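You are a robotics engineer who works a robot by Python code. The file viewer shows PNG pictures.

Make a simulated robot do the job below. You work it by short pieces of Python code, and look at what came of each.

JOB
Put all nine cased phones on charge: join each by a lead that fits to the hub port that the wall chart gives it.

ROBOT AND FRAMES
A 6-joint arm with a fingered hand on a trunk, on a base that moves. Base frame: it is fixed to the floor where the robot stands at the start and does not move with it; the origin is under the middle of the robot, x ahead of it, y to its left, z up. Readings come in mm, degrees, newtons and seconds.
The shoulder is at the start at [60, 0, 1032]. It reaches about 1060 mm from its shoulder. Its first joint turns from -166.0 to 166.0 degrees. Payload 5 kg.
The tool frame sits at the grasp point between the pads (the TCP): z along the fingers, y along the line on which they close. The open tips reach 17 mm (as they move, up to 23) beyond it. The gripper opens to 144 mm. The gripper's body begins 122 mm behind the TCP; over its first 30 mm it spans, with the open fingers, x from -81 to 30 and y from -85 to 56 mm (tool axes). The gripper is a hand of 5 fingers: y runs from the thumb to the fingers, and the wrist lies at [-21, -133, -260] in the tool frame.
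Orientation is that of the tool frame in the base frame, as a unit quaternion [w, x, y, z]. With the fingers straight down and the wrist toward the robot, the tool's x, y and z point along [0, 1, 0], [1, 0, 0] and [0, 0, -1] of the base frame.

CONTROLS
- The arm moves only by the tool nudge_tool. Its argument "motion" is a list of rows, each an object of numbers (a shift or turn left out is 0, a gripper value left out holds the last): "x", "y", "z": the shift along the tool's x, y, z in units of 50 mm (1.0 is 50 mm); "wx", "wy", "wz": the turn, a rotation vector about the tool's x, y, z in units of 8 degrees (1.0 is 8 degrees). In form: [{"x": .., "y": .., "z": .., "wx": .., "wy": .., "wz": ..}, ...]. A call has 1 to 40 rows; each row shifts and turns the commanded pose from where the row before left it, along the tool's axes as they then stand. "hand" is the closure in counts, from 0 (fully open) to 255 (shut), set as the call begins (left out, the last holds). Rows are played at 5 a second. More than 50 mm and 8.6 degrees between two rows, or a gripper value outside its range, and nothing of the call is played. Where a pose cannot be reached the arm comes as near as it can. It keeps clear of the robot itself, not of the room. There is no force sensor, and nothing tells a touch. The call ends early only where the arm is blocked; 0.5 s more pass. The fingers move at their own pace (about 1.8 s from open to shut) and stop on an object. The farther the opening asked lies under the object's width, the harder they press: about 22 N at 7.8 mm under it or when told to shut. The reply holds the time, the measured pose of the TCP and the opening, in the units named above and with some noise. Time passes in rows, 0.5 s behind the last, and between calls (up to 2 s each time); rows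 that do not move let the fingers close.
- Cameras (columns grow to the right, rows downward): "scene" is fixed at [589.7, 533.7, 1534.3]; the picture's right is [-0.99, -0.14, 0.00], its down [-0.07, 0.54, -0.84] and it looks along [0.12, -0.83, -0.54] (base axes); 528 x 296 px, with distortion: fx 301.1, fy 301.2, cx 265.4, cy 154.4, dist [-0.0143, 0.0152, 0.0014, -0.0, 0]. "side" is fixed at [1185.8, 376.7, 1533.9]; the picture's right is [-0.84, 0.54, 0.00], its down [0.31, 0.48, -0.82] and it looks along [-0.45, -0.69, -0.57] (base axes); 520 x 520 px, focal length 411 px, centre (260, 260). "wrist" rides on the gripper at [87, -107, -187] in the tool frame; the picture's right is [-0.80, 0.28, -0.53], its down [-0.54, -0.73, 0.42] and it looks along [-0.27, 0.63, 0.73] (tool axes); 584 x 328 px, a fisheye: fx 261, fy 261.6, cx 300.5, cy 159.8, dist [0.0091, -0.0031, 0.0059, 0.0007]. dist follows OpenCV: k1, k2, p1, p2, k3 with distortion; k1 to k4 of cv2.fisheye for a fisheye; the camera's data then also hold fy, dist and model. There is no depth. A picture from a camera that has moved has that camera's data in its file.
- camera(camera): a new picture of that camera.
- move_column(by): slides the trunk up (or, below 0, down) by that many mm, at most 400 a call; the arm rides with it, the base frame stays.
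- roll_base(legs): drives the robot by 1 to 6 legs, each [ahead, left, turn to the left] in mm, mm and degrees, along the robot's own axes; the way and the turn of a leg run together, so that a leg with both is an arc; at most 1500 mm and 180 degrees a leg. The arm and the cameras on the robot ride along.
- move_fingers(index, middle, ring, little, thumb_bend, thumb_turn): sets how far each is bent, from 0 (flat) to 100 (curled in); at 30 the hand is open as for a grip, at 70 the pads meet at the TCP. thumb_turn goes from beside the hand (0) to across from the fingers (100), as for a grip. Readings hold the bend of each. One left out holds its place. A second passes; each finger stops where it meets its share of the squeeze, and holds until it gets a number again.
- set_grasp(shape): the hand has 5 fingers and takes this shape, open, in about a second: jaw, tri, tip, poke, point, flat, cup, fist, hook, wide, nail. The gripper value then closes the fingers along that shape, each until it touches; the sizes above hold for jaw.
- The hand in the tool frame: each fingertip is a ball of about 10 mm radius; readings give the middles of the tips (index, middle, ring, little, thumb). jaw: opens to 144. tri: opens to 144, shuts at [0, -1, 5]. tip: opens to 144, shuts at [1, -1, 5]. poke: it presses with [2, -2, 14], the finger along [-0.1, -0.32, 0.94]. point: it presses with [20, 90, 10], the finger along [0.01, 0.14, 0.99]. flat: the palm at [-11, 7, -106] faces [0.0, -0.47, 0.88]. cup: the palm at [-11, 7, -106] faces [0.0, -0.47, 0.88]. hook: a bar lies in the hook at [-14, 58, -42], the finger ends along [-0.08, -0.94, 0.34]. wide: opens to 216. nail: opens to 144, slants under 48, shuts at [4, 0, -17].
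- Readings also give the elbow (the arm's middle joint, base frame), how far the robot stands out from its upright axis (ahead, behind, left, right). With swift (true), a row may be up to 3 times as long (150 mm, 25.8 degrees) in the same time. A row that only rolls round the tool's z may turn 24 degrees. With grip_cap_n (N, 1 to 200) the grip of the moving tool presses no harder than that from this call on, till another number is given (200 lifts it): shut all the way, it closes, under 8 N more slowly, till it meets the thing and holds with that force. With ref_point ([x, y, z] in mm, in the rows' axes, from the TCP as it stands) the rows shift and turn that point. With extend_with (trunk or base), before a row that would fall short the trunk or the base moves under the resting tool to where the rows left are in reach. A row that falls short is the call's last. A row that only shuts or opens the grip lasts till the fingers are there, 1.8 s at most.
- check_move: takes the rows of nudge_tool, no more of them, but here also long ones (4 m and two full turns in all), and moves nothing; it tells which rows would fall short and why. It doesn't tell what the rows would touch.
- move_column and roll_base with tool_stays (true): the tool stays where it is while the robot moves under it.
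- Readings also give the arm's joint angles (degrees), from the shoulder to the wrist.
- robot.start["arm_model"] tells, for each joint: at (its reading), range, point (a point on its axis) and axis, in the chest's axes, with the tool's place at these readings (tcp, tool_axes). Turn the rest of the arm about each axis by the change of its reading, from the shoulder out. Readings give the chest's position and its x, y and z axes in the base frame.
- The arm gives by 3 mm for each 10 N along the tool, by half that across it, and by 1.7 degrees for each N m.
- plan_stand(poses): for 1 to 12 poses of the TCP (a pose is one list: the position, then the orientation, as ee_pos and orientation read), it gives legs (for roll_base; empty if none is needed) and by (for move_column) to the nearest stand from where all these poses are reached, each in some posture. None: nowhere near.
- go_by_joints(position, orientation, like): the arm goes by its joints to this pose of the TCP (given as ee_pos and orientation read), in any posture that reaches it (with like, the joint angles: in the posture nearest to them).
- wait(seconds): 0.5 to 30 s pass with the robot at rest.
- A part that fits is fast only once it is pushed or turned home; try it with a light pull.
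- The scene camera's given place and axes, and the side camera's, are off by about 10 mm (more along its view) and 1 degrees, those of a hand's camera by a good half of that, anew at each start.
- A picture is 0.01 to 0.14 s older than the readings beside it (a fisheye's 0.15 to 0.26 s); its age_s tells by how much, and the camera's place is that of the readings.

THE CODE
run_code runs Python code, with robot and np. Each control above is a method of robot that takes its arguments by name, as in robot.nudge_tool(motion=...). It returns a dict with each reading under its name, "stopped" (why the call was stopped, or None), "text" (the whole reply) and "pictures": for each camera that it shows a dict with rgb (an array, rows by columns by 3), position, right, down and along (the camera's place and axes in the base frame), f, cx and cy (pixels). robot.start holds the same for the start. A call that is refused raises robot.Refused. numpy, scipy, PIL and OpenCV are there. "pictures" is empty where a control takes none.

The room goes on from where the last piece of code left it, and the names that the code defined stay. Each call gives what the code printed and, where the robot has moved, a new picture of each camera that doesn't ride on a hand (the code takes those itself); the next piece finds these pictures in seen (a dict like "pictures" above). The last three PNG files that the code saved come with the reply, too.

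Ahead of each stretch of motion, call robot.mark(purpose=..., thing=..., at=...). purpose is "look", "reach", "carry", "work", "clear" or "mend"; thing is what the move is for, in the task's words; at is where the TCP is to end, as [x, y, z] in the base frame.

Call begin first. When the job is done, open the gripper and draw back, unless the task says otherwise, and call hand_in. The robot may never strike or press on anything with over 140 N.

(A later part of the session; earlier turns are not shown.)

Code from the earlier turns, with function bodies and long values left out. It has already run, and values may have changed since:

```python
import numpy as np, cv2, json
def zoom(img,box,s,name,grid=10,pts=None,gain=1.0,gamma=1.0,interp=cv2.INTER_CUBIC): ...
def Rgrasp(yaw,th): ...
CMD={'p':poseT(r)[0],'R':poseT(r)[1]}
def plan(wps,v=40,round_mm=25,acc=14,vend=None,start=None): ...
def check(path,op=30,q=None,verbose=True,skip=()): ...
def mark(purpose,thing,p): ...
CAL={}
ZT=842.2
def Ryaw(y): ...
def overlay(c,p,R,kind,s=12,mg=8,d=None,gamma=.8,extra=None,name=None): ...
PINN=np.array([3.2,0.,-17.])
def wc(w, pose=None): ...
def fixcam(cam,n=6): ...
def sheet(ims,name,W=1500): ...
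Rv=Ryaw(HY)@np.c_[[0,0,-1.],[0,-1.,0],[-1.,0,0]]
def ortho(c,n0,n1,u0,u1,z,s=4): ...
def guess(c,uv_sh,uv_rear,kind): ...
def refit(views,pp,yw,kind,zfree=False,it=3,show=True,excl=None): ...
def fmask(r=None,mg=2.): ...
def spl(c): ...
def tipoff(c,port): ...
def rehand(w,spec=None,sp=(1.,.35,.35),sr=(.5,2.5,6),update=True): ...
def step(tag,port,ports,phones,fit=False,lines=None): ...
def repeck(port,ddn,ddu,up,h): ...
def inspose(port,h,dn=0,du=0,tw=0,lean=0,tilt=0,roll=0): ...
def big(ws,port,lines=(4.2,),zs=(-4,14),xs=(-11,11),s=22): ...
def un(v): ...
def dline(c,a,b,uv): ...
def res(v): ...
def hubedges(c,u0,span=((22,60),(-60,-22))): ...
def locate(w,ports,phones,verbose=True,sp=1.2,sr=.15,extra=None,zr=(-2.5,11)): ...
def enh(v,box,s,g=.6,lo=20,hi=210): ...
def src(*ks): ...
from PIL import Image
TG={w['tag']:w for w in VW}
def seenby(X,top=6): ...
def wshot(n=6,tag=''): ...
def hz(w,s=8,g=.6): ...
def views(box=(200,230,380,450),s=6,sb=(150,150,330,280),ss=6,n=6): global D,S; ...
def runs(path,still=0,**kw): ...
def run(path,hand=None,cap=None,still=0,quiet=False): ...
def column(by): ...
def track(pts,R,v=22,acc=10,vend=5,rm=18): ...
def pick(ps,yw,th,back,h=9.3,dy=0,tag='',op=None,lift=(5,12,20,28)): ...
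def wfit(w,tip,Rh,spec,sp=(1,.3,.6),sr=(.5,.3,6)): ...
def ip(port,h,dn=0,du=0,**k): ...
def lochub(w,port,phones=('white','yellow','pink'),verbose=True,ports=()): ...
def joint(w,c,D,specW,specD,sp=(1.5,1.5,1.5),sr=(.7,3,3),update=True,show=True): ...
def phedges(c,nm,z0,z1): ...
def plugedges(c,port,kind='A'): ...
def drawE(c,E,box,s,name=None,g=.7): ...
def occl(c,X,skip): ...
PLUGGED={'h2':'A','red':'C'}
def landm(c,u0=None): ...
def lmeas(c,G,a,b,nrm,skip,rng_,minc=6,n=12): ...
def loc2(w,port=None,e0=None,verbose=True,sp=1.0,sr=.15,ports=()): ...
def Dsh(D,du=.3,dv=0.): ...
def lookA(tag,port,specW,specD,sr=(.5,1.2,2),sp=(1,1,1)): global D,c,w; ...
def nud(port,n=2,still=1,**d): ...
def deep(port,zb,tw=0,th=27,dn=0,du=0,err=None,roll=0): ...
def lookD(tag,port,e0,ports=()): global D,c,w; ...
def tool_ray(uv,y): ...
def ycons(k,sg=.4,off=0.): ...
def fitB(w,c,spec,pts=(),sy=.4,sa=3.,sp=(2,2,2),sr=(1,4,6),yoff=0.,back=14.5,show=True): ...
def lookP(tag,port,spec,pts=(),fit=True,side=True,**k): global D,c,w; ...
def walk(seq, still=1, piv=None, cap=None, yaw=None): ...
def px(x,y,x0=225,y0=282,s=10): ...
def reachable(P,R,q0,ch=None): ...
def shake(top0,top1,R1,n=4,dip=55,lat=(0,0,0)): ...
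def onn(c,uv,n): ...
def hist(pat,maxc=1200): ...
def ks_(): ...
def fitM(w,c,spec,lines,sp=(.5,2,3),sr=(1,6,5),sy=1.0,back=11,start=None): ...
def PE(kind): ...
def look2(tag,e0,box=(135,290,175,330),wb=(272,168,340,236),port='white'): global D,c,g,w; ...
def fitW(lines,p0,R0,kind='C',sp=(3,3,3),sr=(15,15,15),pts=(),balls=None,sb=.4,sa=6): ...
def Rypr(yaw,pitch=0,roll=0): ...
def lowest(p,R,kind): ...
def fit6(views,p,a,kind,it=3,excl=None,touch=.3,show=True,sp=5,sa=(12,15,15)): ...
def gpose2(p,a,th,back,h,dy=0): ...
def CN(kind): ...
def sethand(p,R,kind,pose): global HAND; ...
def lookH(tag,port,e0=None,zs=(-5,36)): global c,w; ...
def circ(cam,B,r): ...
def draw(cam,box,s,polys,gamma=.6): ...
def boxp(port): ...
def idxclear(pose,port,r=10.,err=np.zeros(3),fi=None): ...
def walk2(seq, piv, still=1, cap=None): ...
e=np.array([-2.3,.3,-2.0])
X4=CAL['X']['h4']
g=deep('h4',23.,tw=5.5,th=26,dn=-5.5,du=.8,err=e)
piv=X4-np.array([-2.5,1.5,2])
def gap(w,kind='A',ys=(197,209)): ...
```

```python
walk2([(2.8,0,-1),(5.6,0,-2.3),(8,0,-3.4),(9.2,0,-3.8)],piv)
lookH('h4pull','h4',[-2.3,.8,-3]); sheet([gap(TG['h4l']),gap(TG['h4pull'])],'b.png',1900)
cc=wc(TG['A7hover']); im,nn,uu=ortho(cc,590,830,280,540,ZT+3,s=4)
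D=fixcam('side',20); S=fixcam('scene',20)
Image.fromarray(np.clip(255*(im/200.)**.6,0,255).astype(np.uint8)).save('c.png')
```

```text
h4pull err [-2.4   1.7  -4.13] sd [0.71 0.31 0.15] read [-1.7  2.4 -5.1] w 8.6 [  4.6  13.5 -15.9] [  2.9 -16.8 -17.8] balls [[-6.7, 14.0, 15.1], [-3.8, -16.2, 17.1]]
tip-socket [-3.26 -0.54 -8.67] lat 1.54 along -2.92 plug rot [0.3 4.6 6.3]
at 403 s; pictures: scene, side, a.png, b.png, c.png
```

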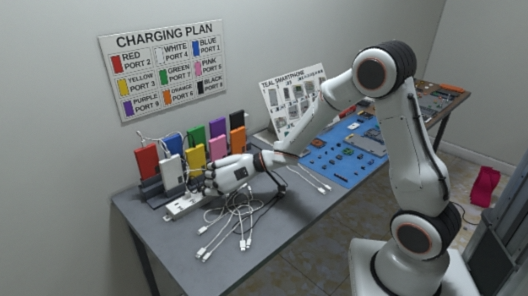

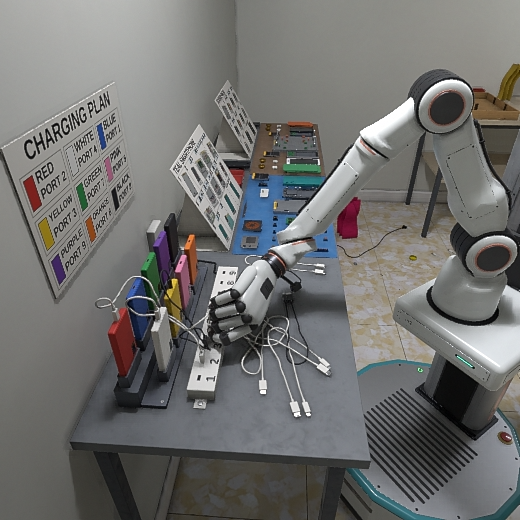

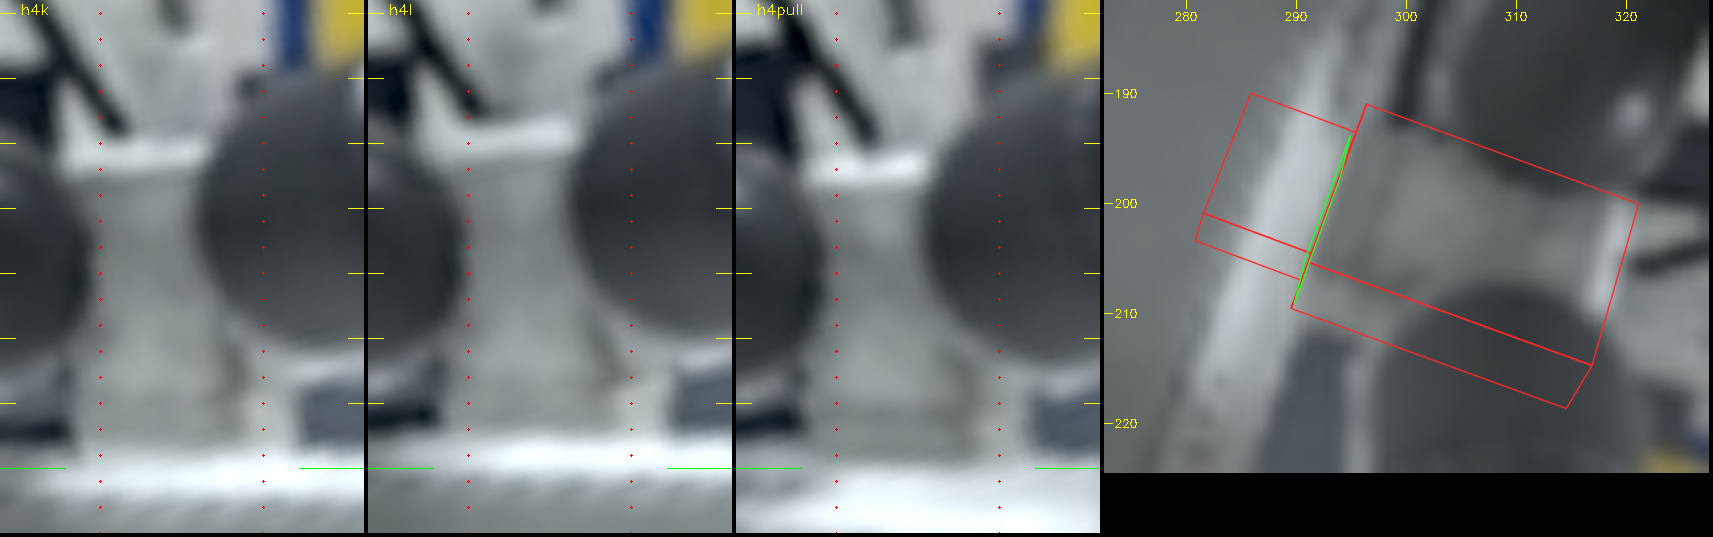

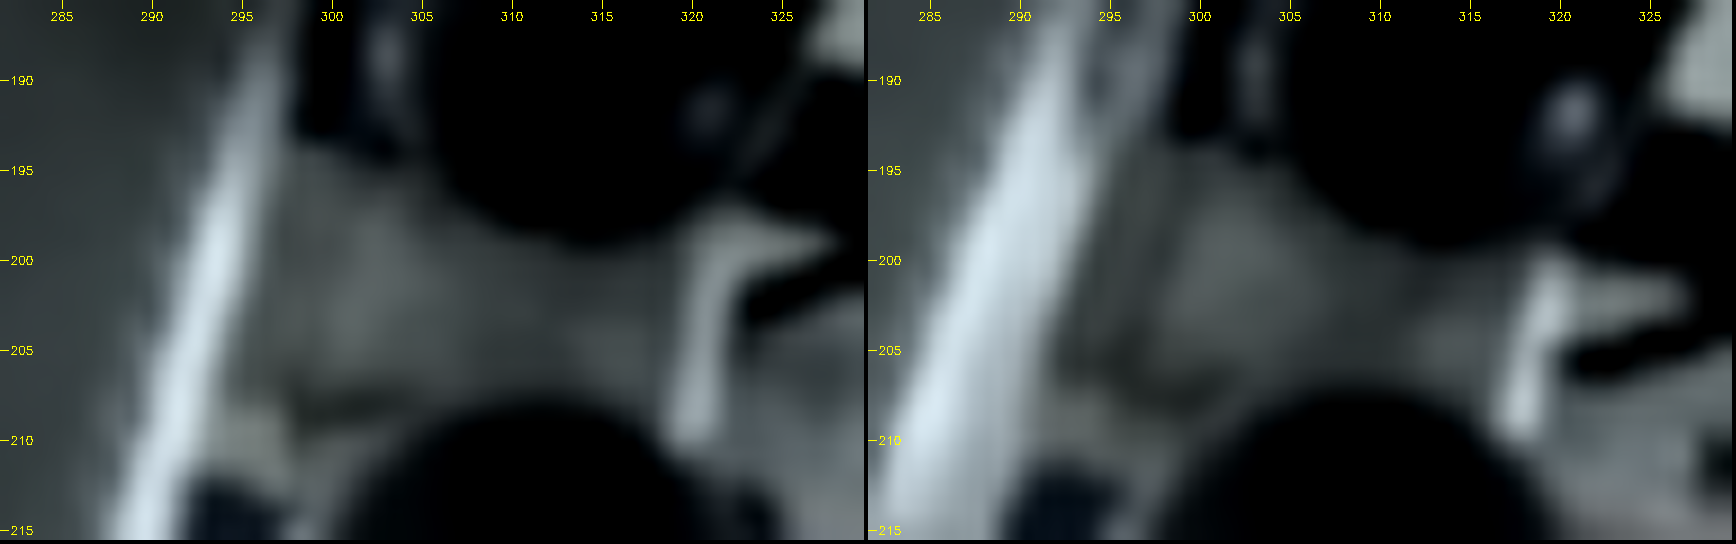

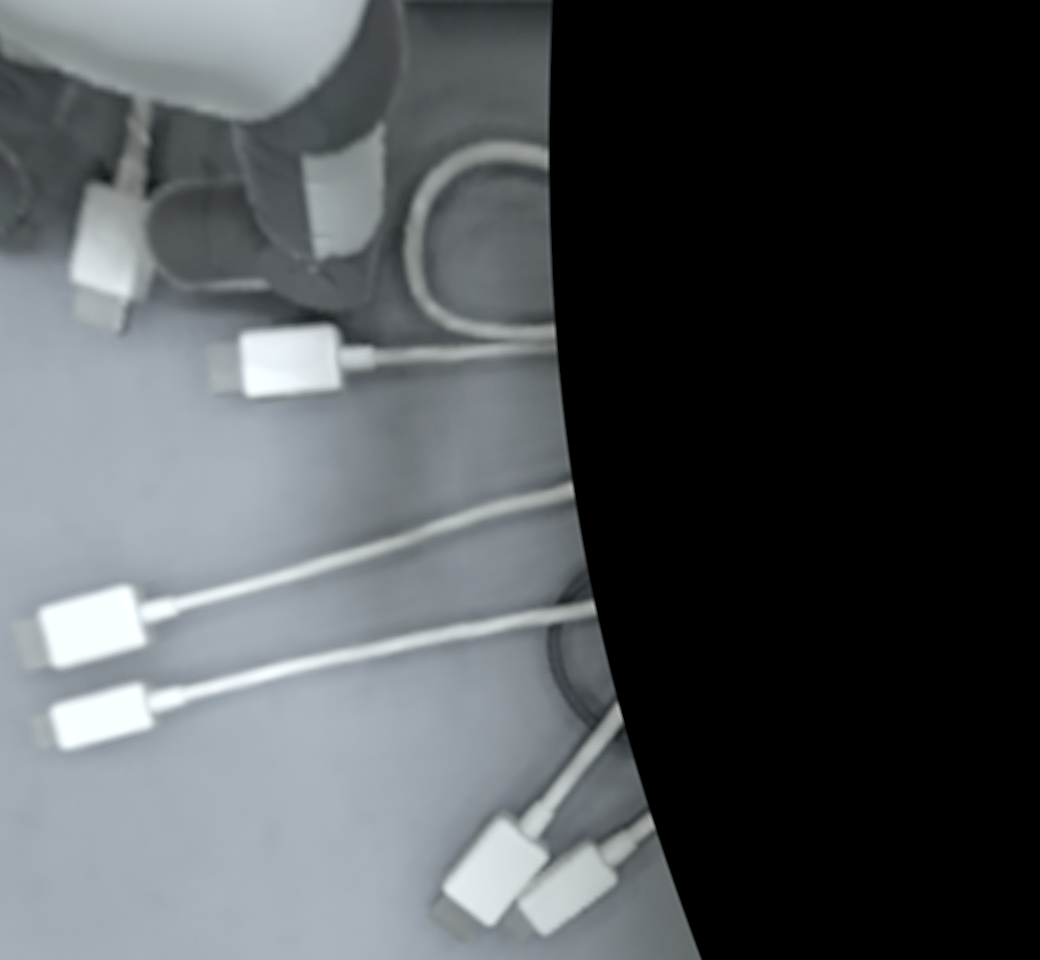

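```python
PLUGGED['h4']='A'
p0,R0=CMD['p'].copy(),CMD['R'].copy()
v0=(p0+[-26,-2,16],R0); v1=(np.array([815,360,985.]),Rgrasp(188,-48)); v2=(np.array([745,420,1000.]),Rgrasp(165,-8)); v3=(np.array([705,460,965.]),Rgrasp(130,12))
path=[(p0+[-.5,0,-1],R0)]+plan([v0,v1,v2,v3],v=42,round_mm=20); check(path,24)
mark('clear','plug in port 4',v0[0]); run(path[:2],hand=214,quiet=True)
mark('reach','hub plug of the next white lead',np.array([668,500,835.])); run(path[2:],hand=206,still=1)
w=wshot(12,'pile1'); c=wc(w); D=fixcam('side',16); S=fixcam('scene',16)
Image.fromarray(enh(w,(0,0,584,328),3,g=.7)).save('a.png')
sheet([enh(D,(90,260,350,440),7,g=.7,lo=10,hi=215)],'b.png',1900)
```

```text
rows 18 ikerr 0.0 qend [  19.    2.  118. -128.  -41.  143.] qmin [  19.    1.  109. -128.  -60.  -26.] qmax [ 38.  22. 129. -48. -41. 143.] dq [ 2.  7.  4. 17.  7. 22.]
  clear {'table': (25.3, 76, 0), 'hub': (3.1, 14, 0), 'front': (56.7, 11, 0), 'rack': (47.8, 11, 0), 'plate': (40.1, 11, 0)}
t 407.9 at [704.48 460.02 962.7 ] err [-0.52  0.02 -2.3 ] rot [0.05 0.49 0.25] w 27.3 tips [4.0, 23.5, -16.0] [3.1, -25.4, -18.0] q [  20.    2.  118. -128.  -42.  143.] cz 1032.3
at 408 s; pictures: scene, side, a.png, b.png
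```

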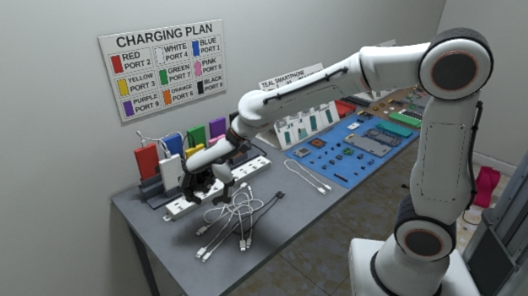

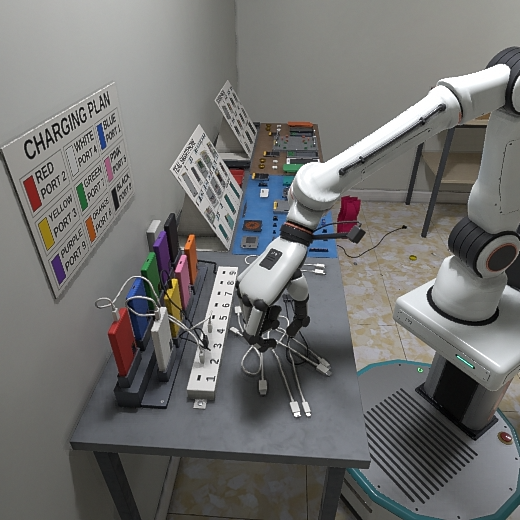

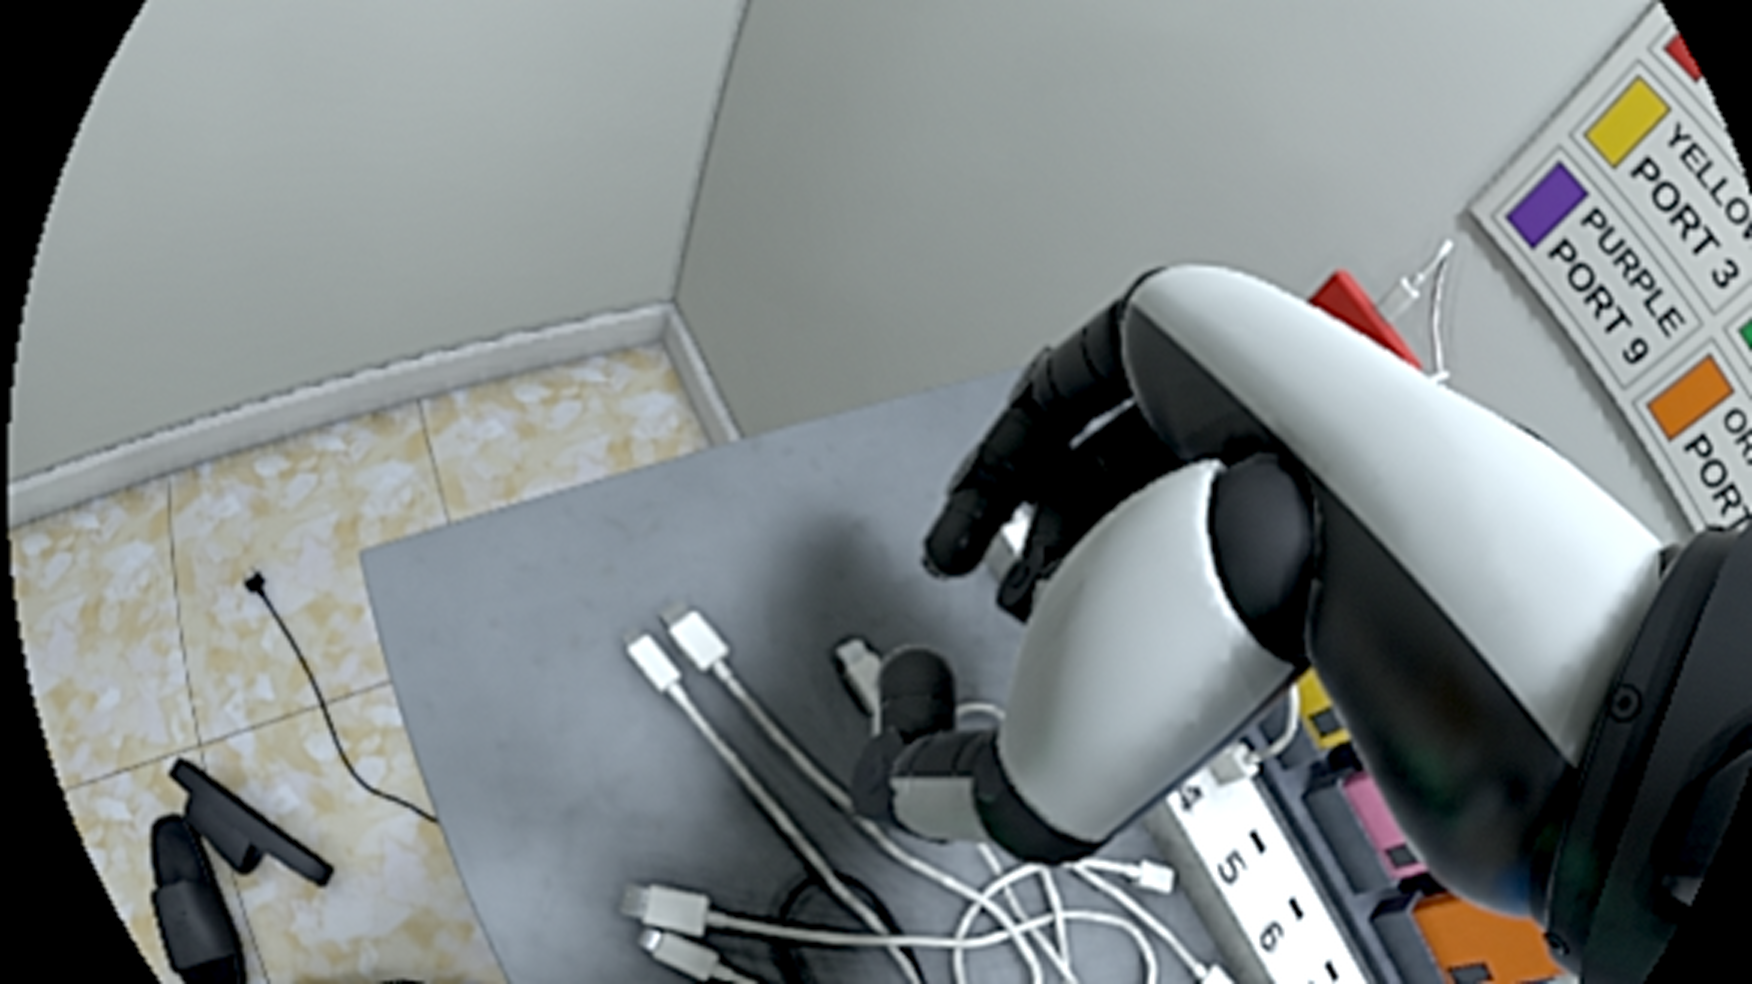

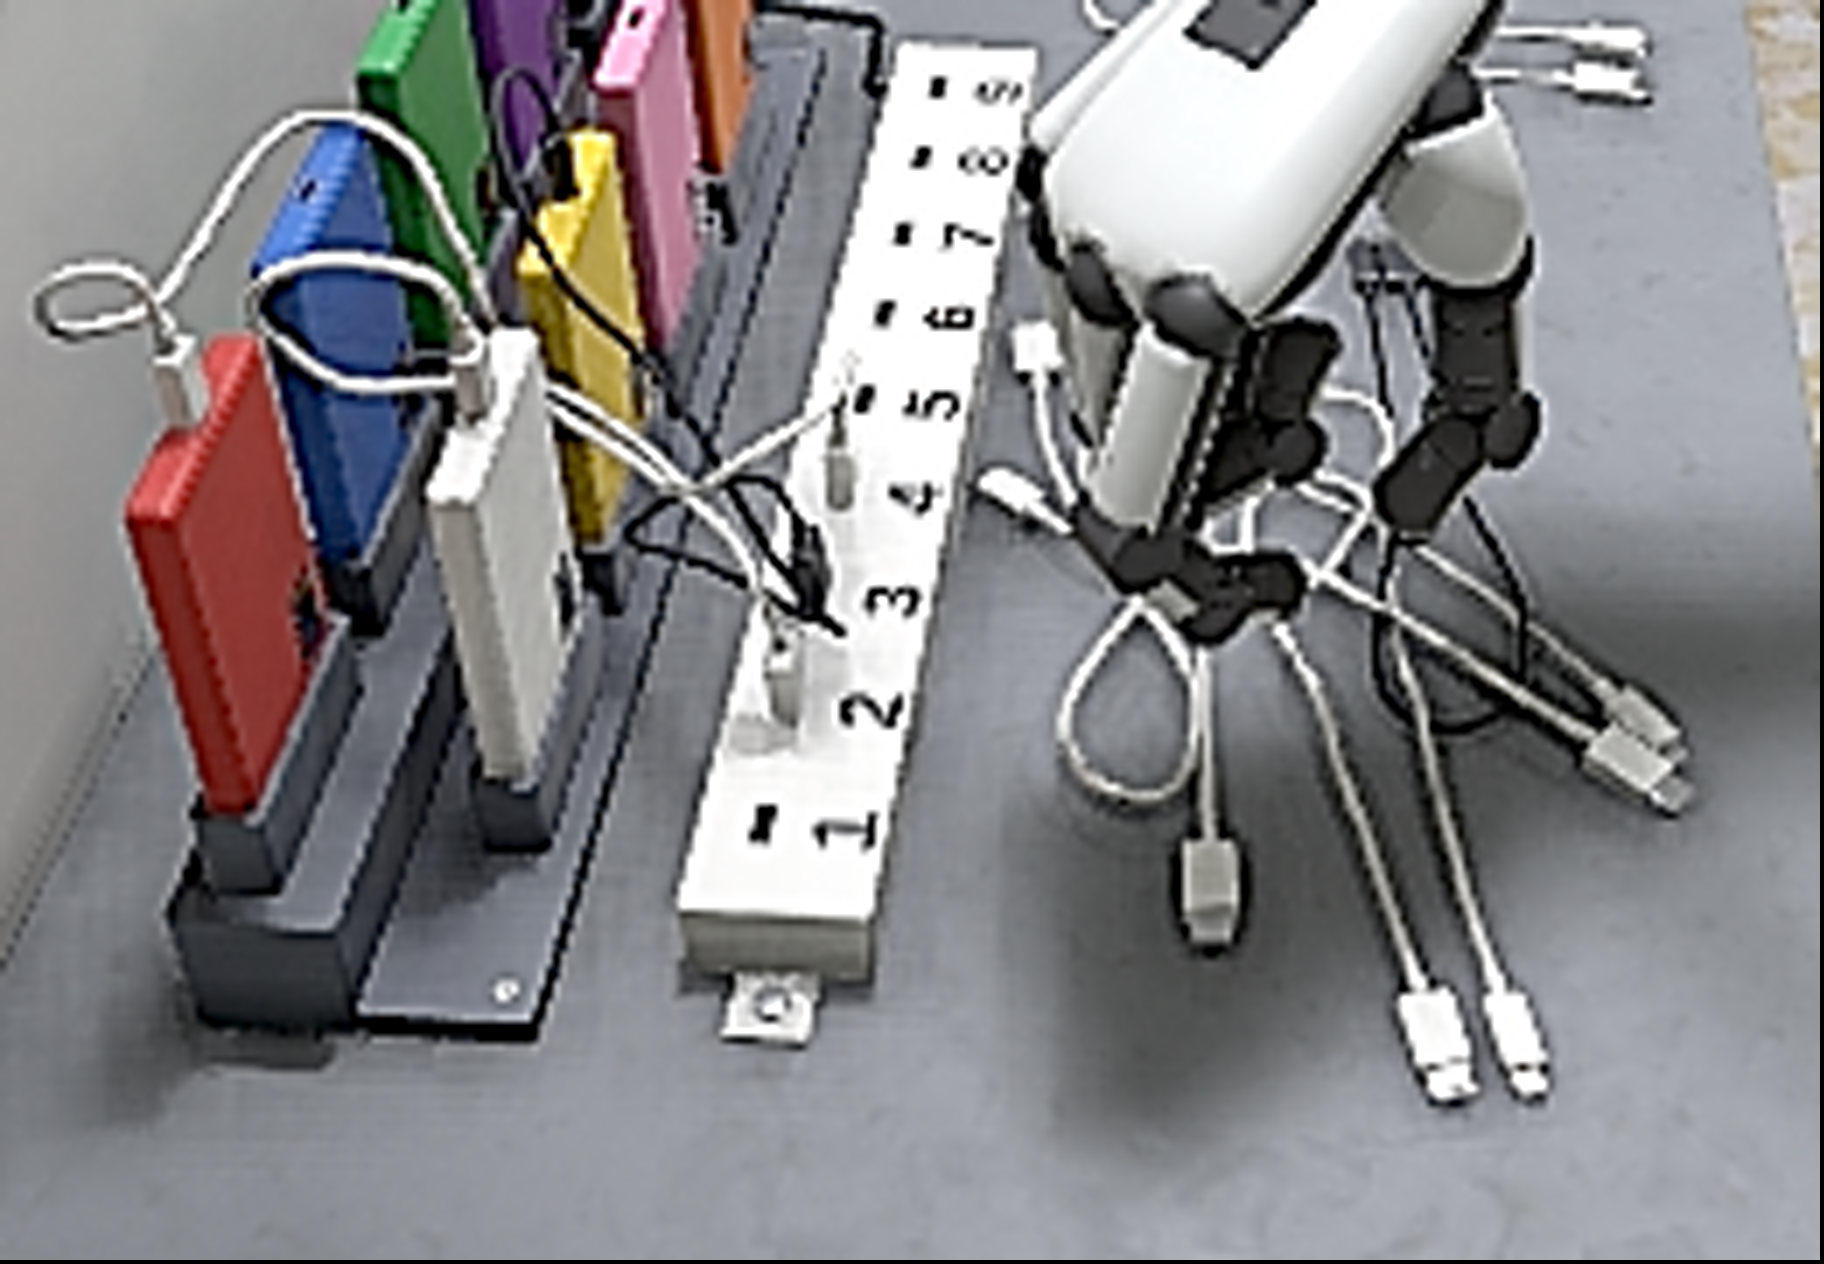

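```python
sheet([overlay(D,CAL['X'][k]+[0,0,0],Rv,kd,s=20,mg=4,gamma=.8) for k,kd in(('red','C'),('white','C'),('h2','A'),('h4','A'))],'a.png',1900)
ww=TG['h4hover']; a=enh(ww,(60,0,330,310),5,g=.6,lo=10,hi=190); Image.fromarray(np.rot90(a,1).copy()).save('b.png')
Image.fromarray(enh(w,(240,255,430,328),9,g=.9,lo=30,hi=240)).save('c.png')
```

```text
at 408 s; pictures: a.png, b.png, c.png
```

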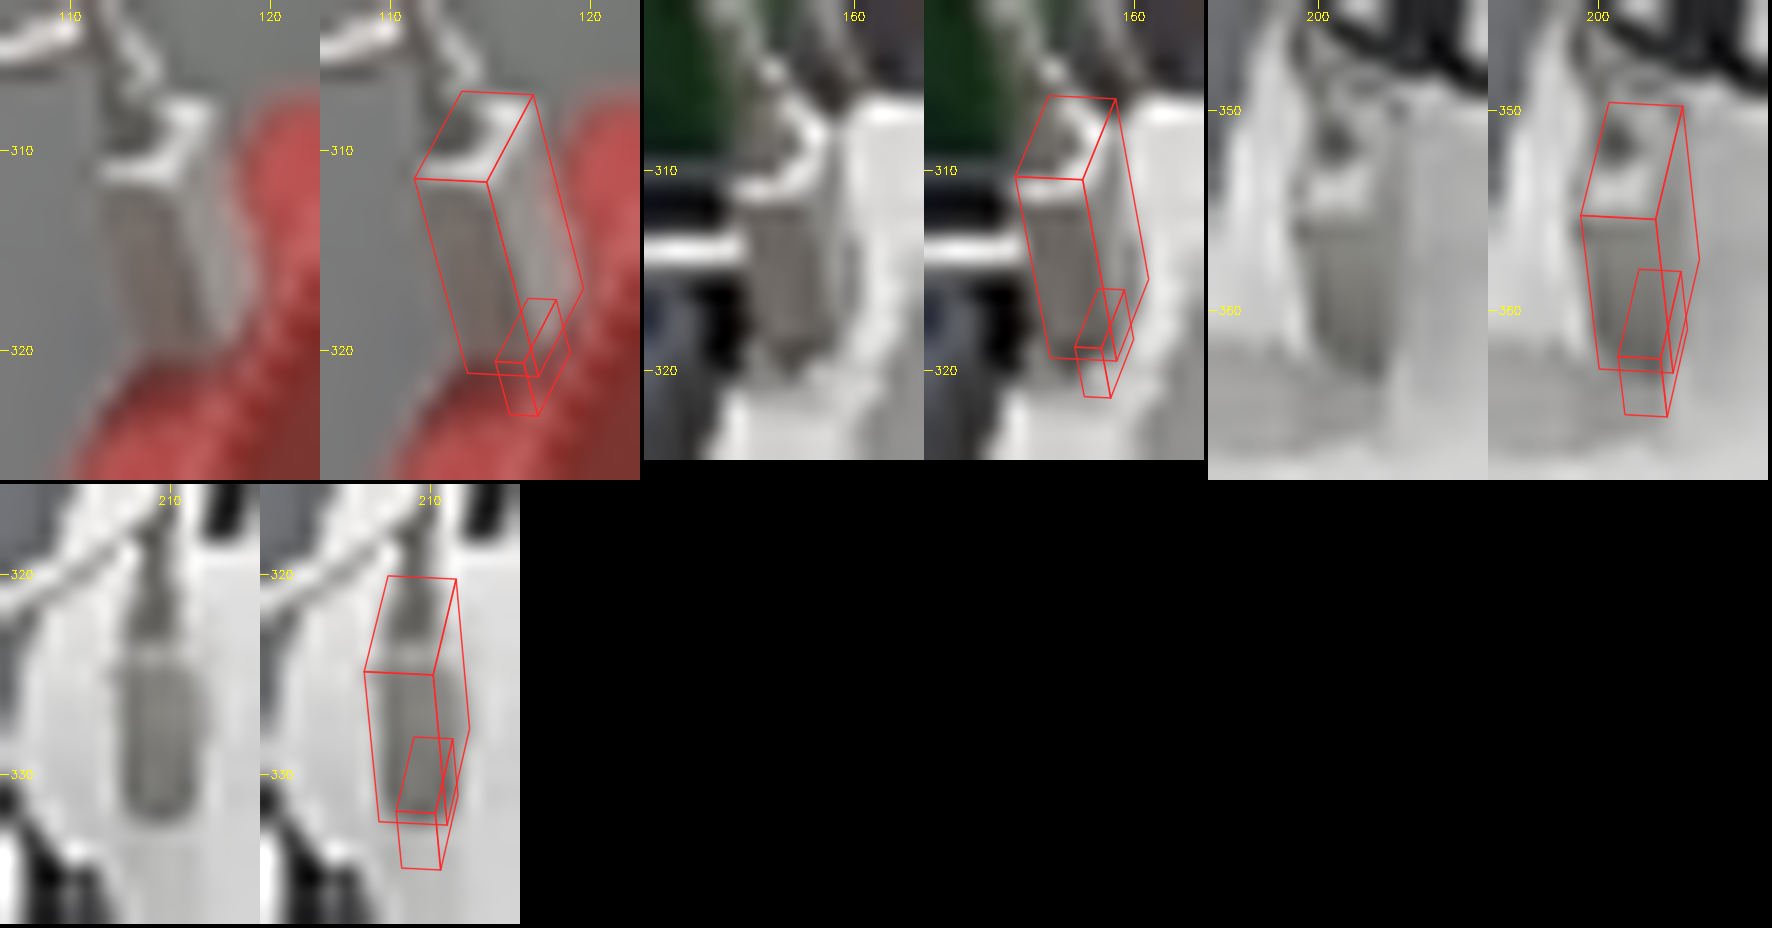

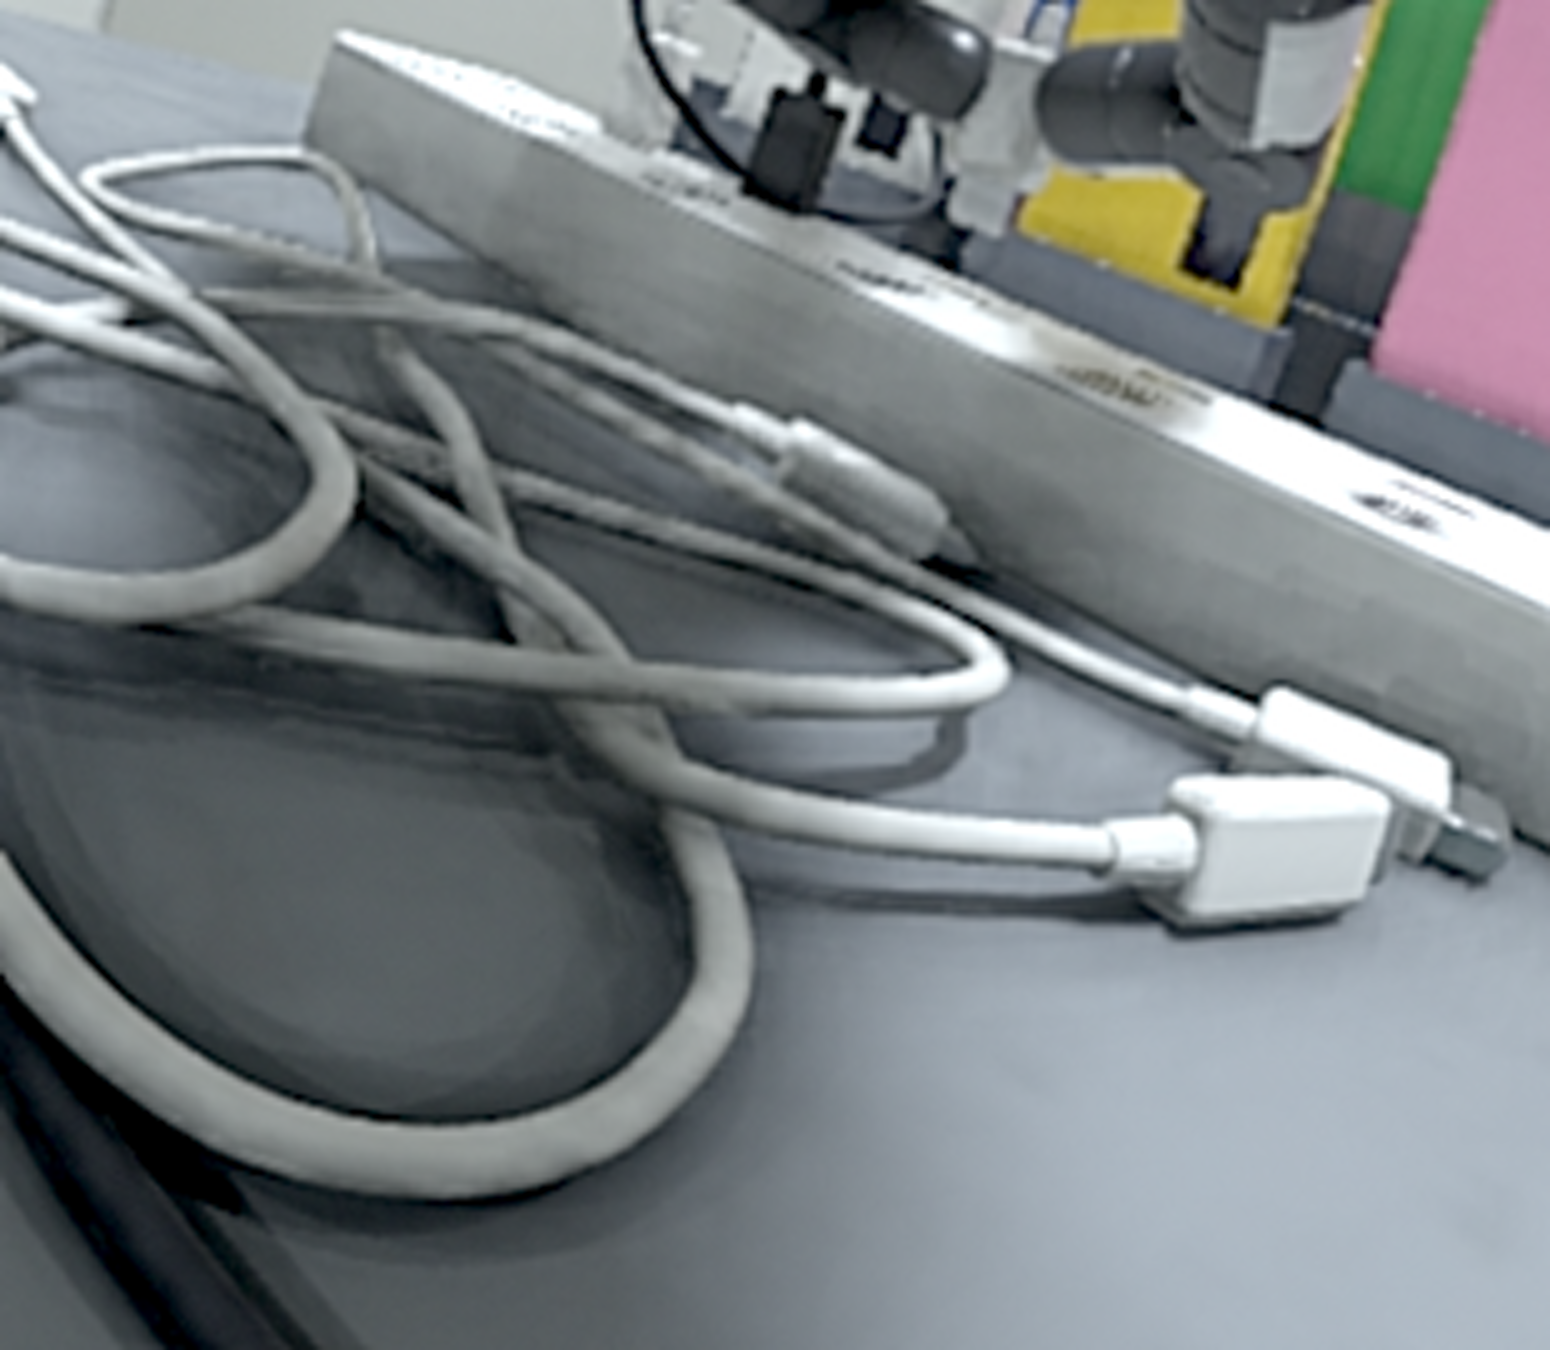

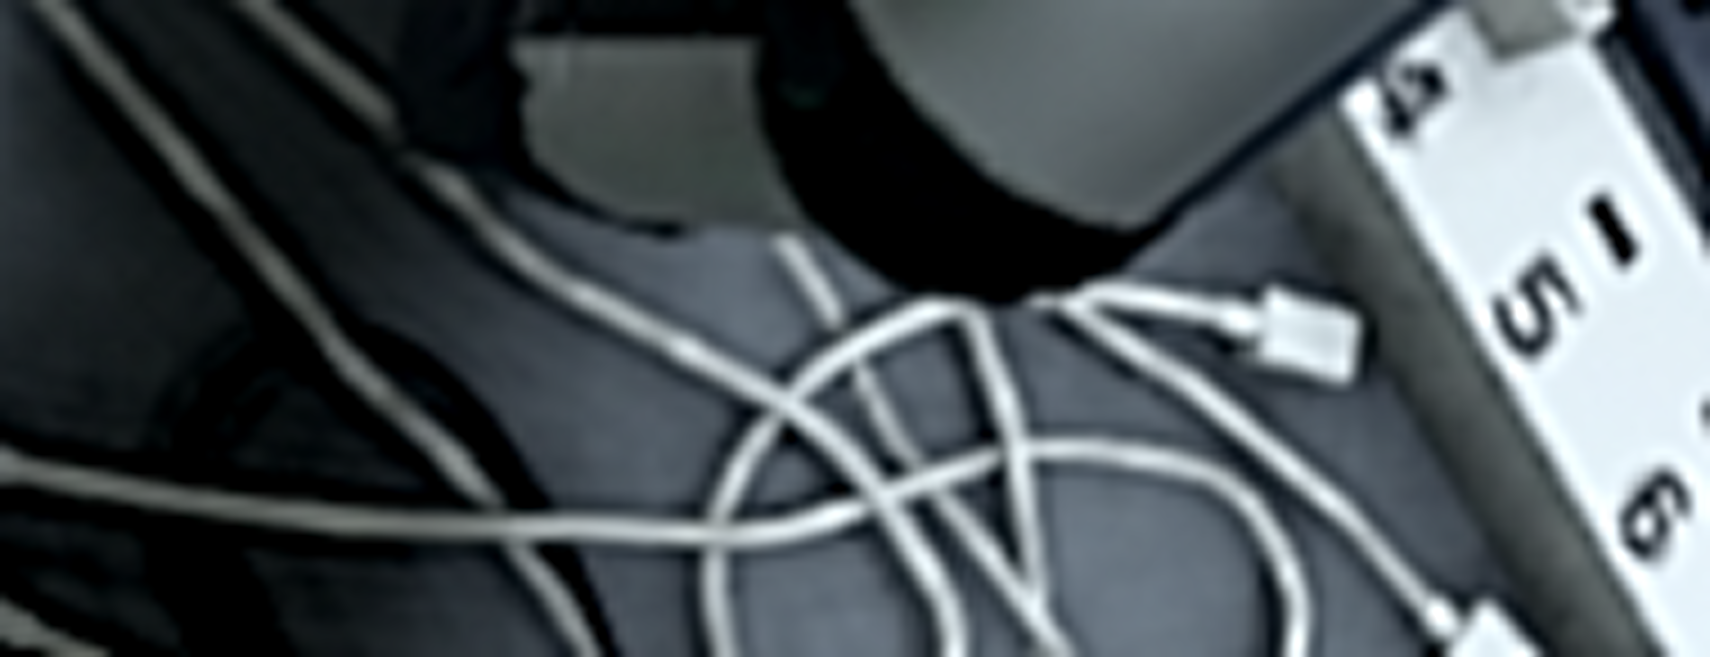

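```python
c7=wc(TG['A7hover'])
pp,yw=guess(D,(295.5,411),(293.5,402),'A'); pA,yA=refit([c,D,c7],pp,yw,'A')
pp,yw=guess(D,(307.5,411.5),(305,402),'C'); pC,yC=refit([c,D,c7],pp,yw,'C',show=False)
dA=Ryaw(yA); print('C8 rel',(dA.T@(pC-pA)).round(1))
def gp3(p,yw,th,back,h,s=0,e=np.zeros(3),dyaw=0):
    R=Rgrasp(yw+dyaw,th); g=np.array(p,float)-Ryaw(yw)[:,0]*back+Rgrasp(yw,th)[:,1]*s; g[2]=ZT+h
    return g-R@PINN-e,R
g1=gp3(pA,yA,25,-22,24,s=8); g2=gp3(pA,yA,25,15,9.8,s=1)
path=plan([(g1[0]+[3,-6,40],g1[1]),g1],v=40,vend=8); e,wst,qs=check(path,28); check([g2],28,q=qs[-1])
```

```text
fit [670.38 526.   846.1 ] 105.5 rms 13.0
fit [648.38 524.36 845.45] 105.1 rms 15.4
C8 rel [ 4.3 21.6 -0.6]
rows 8 ikerr 0.0 qend [  5.  11. 131. -61. -11.  95.] qmin [   5.    2.  119. -127.  -39.   95.] qmax [ 19.  11. 131. -61. -11. 145.] dq [ 3.  3.  3. 24.  6. 21.]
  clear {'table': (11.8, 0, 7)}
rows 1 ikerr 0.0 qend [ 11.  11. 134. -58. -16.  90.] qmin [ 11.  11. 134. -58. -16.  90.] qmax [ 11.  11. 134. -58. -16.  90.] dq 
  clear {'table': (-2.4, 0, 0)}
at 408 s; pictures: a.png
```

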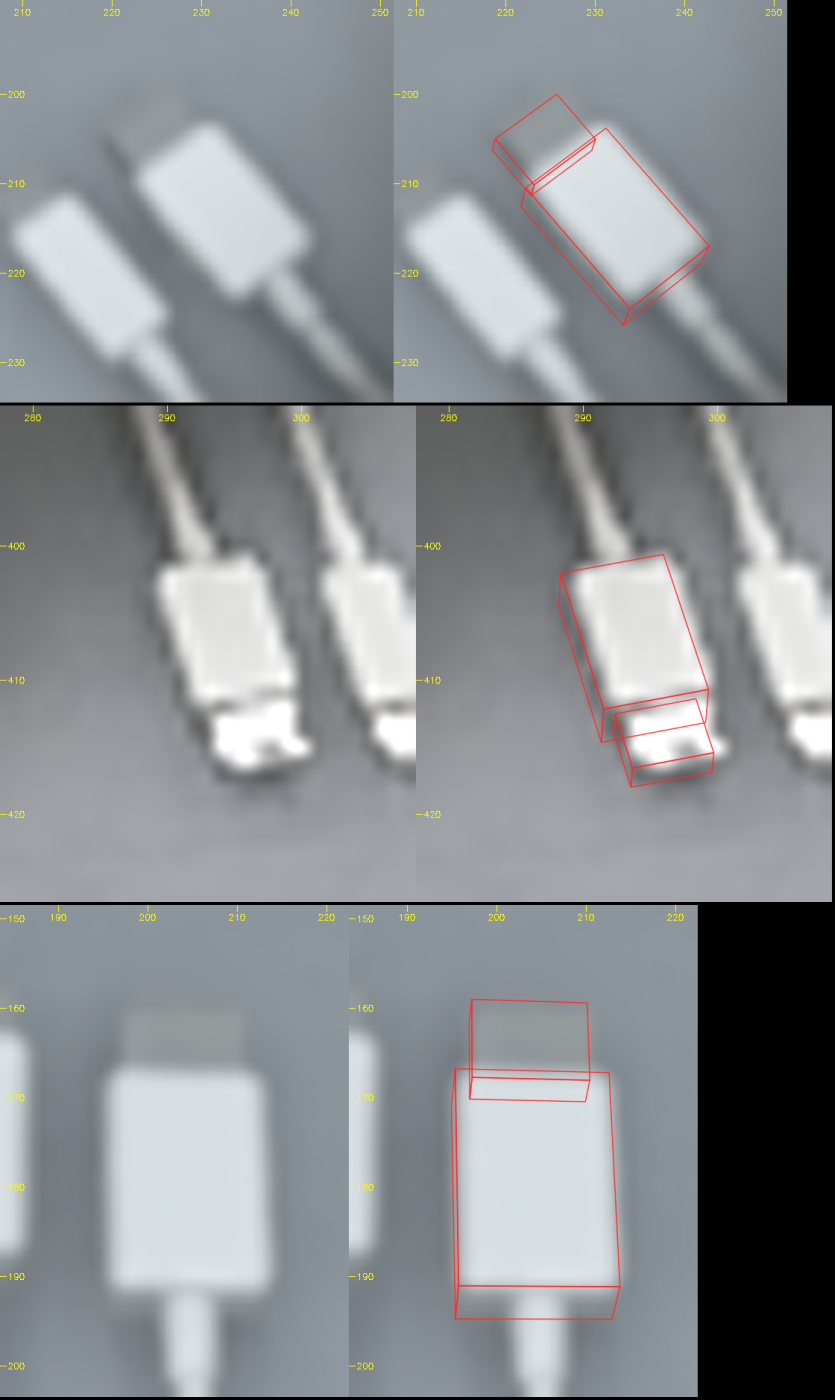

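```python
g1=gp3(pA,yA,24,-23,16,s=10,e=np.array([-1,0,-1.5]))
path=plan([(g1[0]+[4,-10,45],g1[1]),g1],v=34,vend=6); check(path,28)
mark('reach','hub plug of white lead 8',g2[0]); run(path,still=1)
w=wshot(10,'A8hover'); c=wc(w); pA2,yA2=refit([c],pA,yA,'A',excl=fmask()); e=c['pose'][0]-CMD['p']; print(e)
Image.fromarray(enh(w,(200,120,400,300),6,g=.7)).save('b.png')
```

```text
rows 8 ikerr 0.0 qend [  5.  12. 130. -58. -10.  91.] qmin [   5.    2.  119. -127.  -38.   91.] qmax [ 19.  12. 130. -58. -10. 146.] dq [ 3.  3.  3. 28.  6. 25.]
  clear {'table': (5.3, 0, 7)}
t 410.3 at [670.92 556.56 840.5 ] err [-2.89  1.87 -2.37] rot [ 0.1   0.43 -0.14] w 27.3 tips [4.0, 23.5, -16.0] [3.1, -25.4, -18.0] q [  5.  12. 130. -59. -10.  93.] cz 1032.0
fit [668.47 527.49 846.1 ] 101.6 rms 10.5
[-2.59  1.6  -1.37]
at 410 s; pictures: scene, side, a.png, b.png
```

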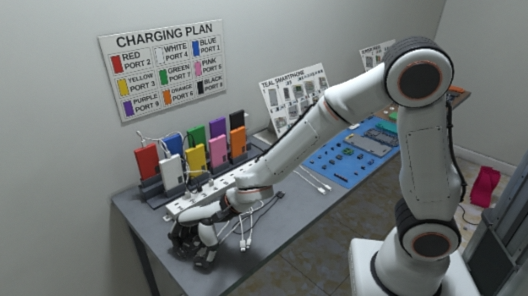

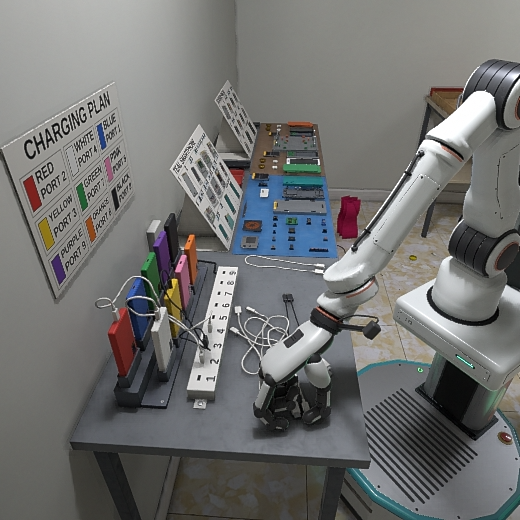

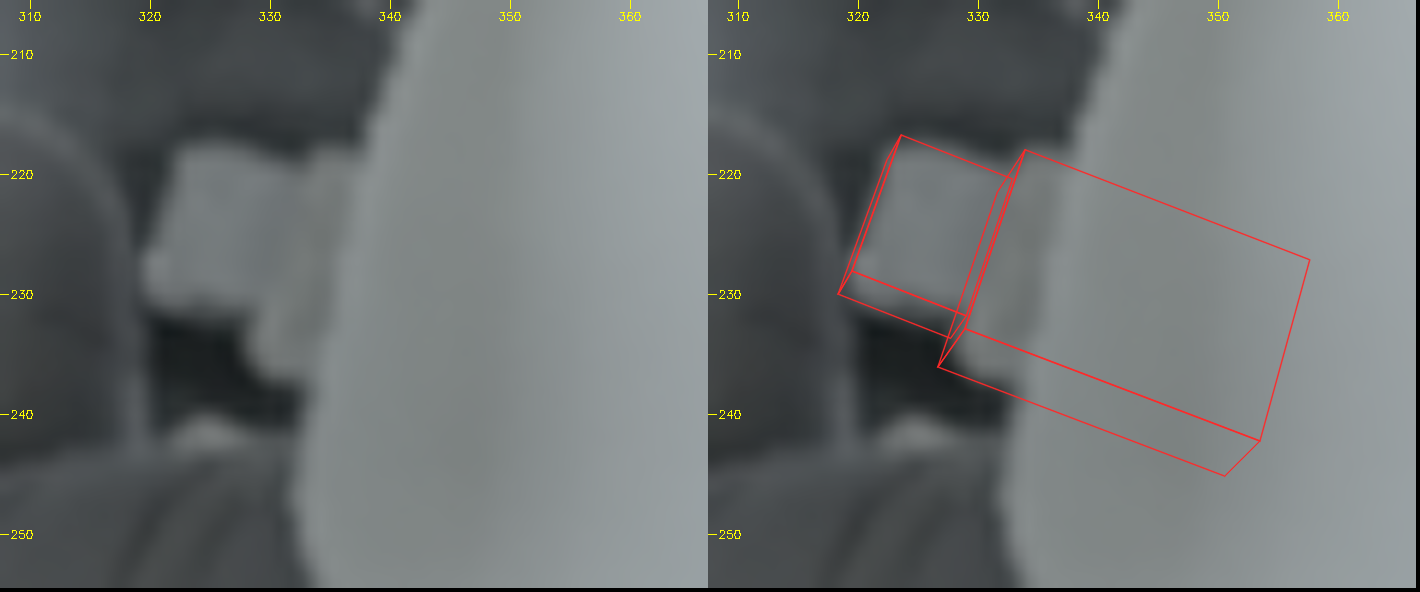

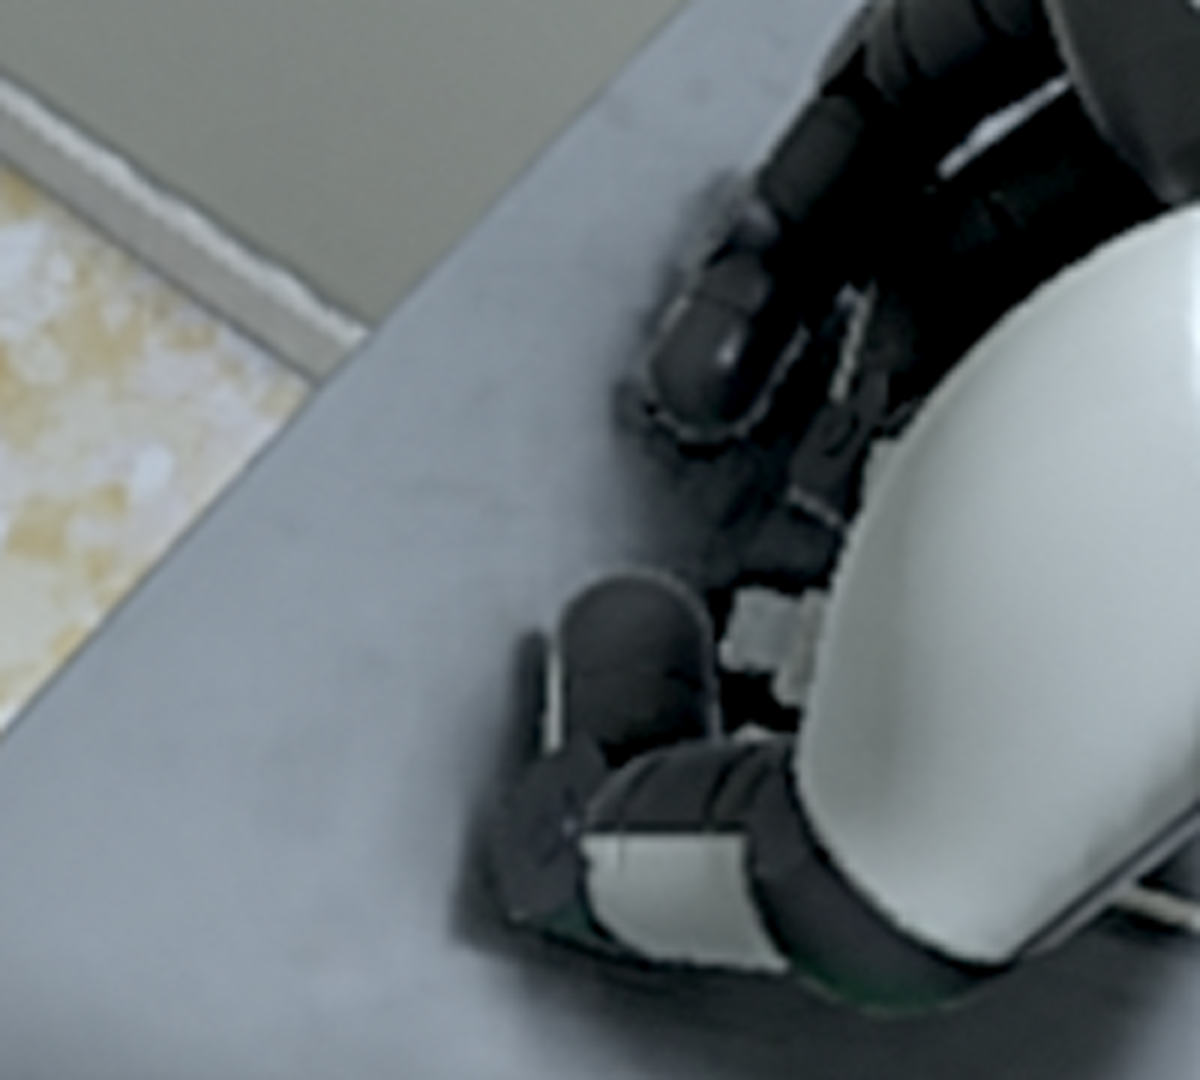

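```python
wp=[gp3(pA2,yA,24,-21,11.3,s=8,e=e),gp3(pA2,yA,24,-4,11.2,s=6.5,e=e),gp3(pA2,yA,24,6,11,s=1,e=e),gp3(pA2,yA,24,15,10,s=1.2,e=e)]
run(plan(wp,v=9,acc=6,vend=4,round_mm=3),still=1)
w=wshot(10,'A8down'); c=wc(w); pA3,yA3=refit([c],pA2,yA,'A',excl=fmask()); e=c['pose'][0]-CMD['p']; print(e,c['pose'][1].T@(pA3-Ryaw(yA3)[:,0]*15-c['pose'][0]))
Image.fromarray(enh(w,(200,120,400,300),6,g=.7)).save('b.png')
```

```text
t 411.9 at [671.91 517.68 836.2 ] err [-3.25  2.08 -0.54] rot [ 0.1   0.43 -0.14] w 27.4 tips [4.0, 23.5, -16.0] [2.6, -24.4, -17.1] q [ 10.  10. 134. -61. -14.  93.] cz 1032.0
fit [670.03 529.76 846.1 ] 96.6 rms 20.6
[-2.97  1.65 -0.73] [  2.14  -1.11 -10.09]
at 412 s; pictures: scene, side, a.png, b.png
```

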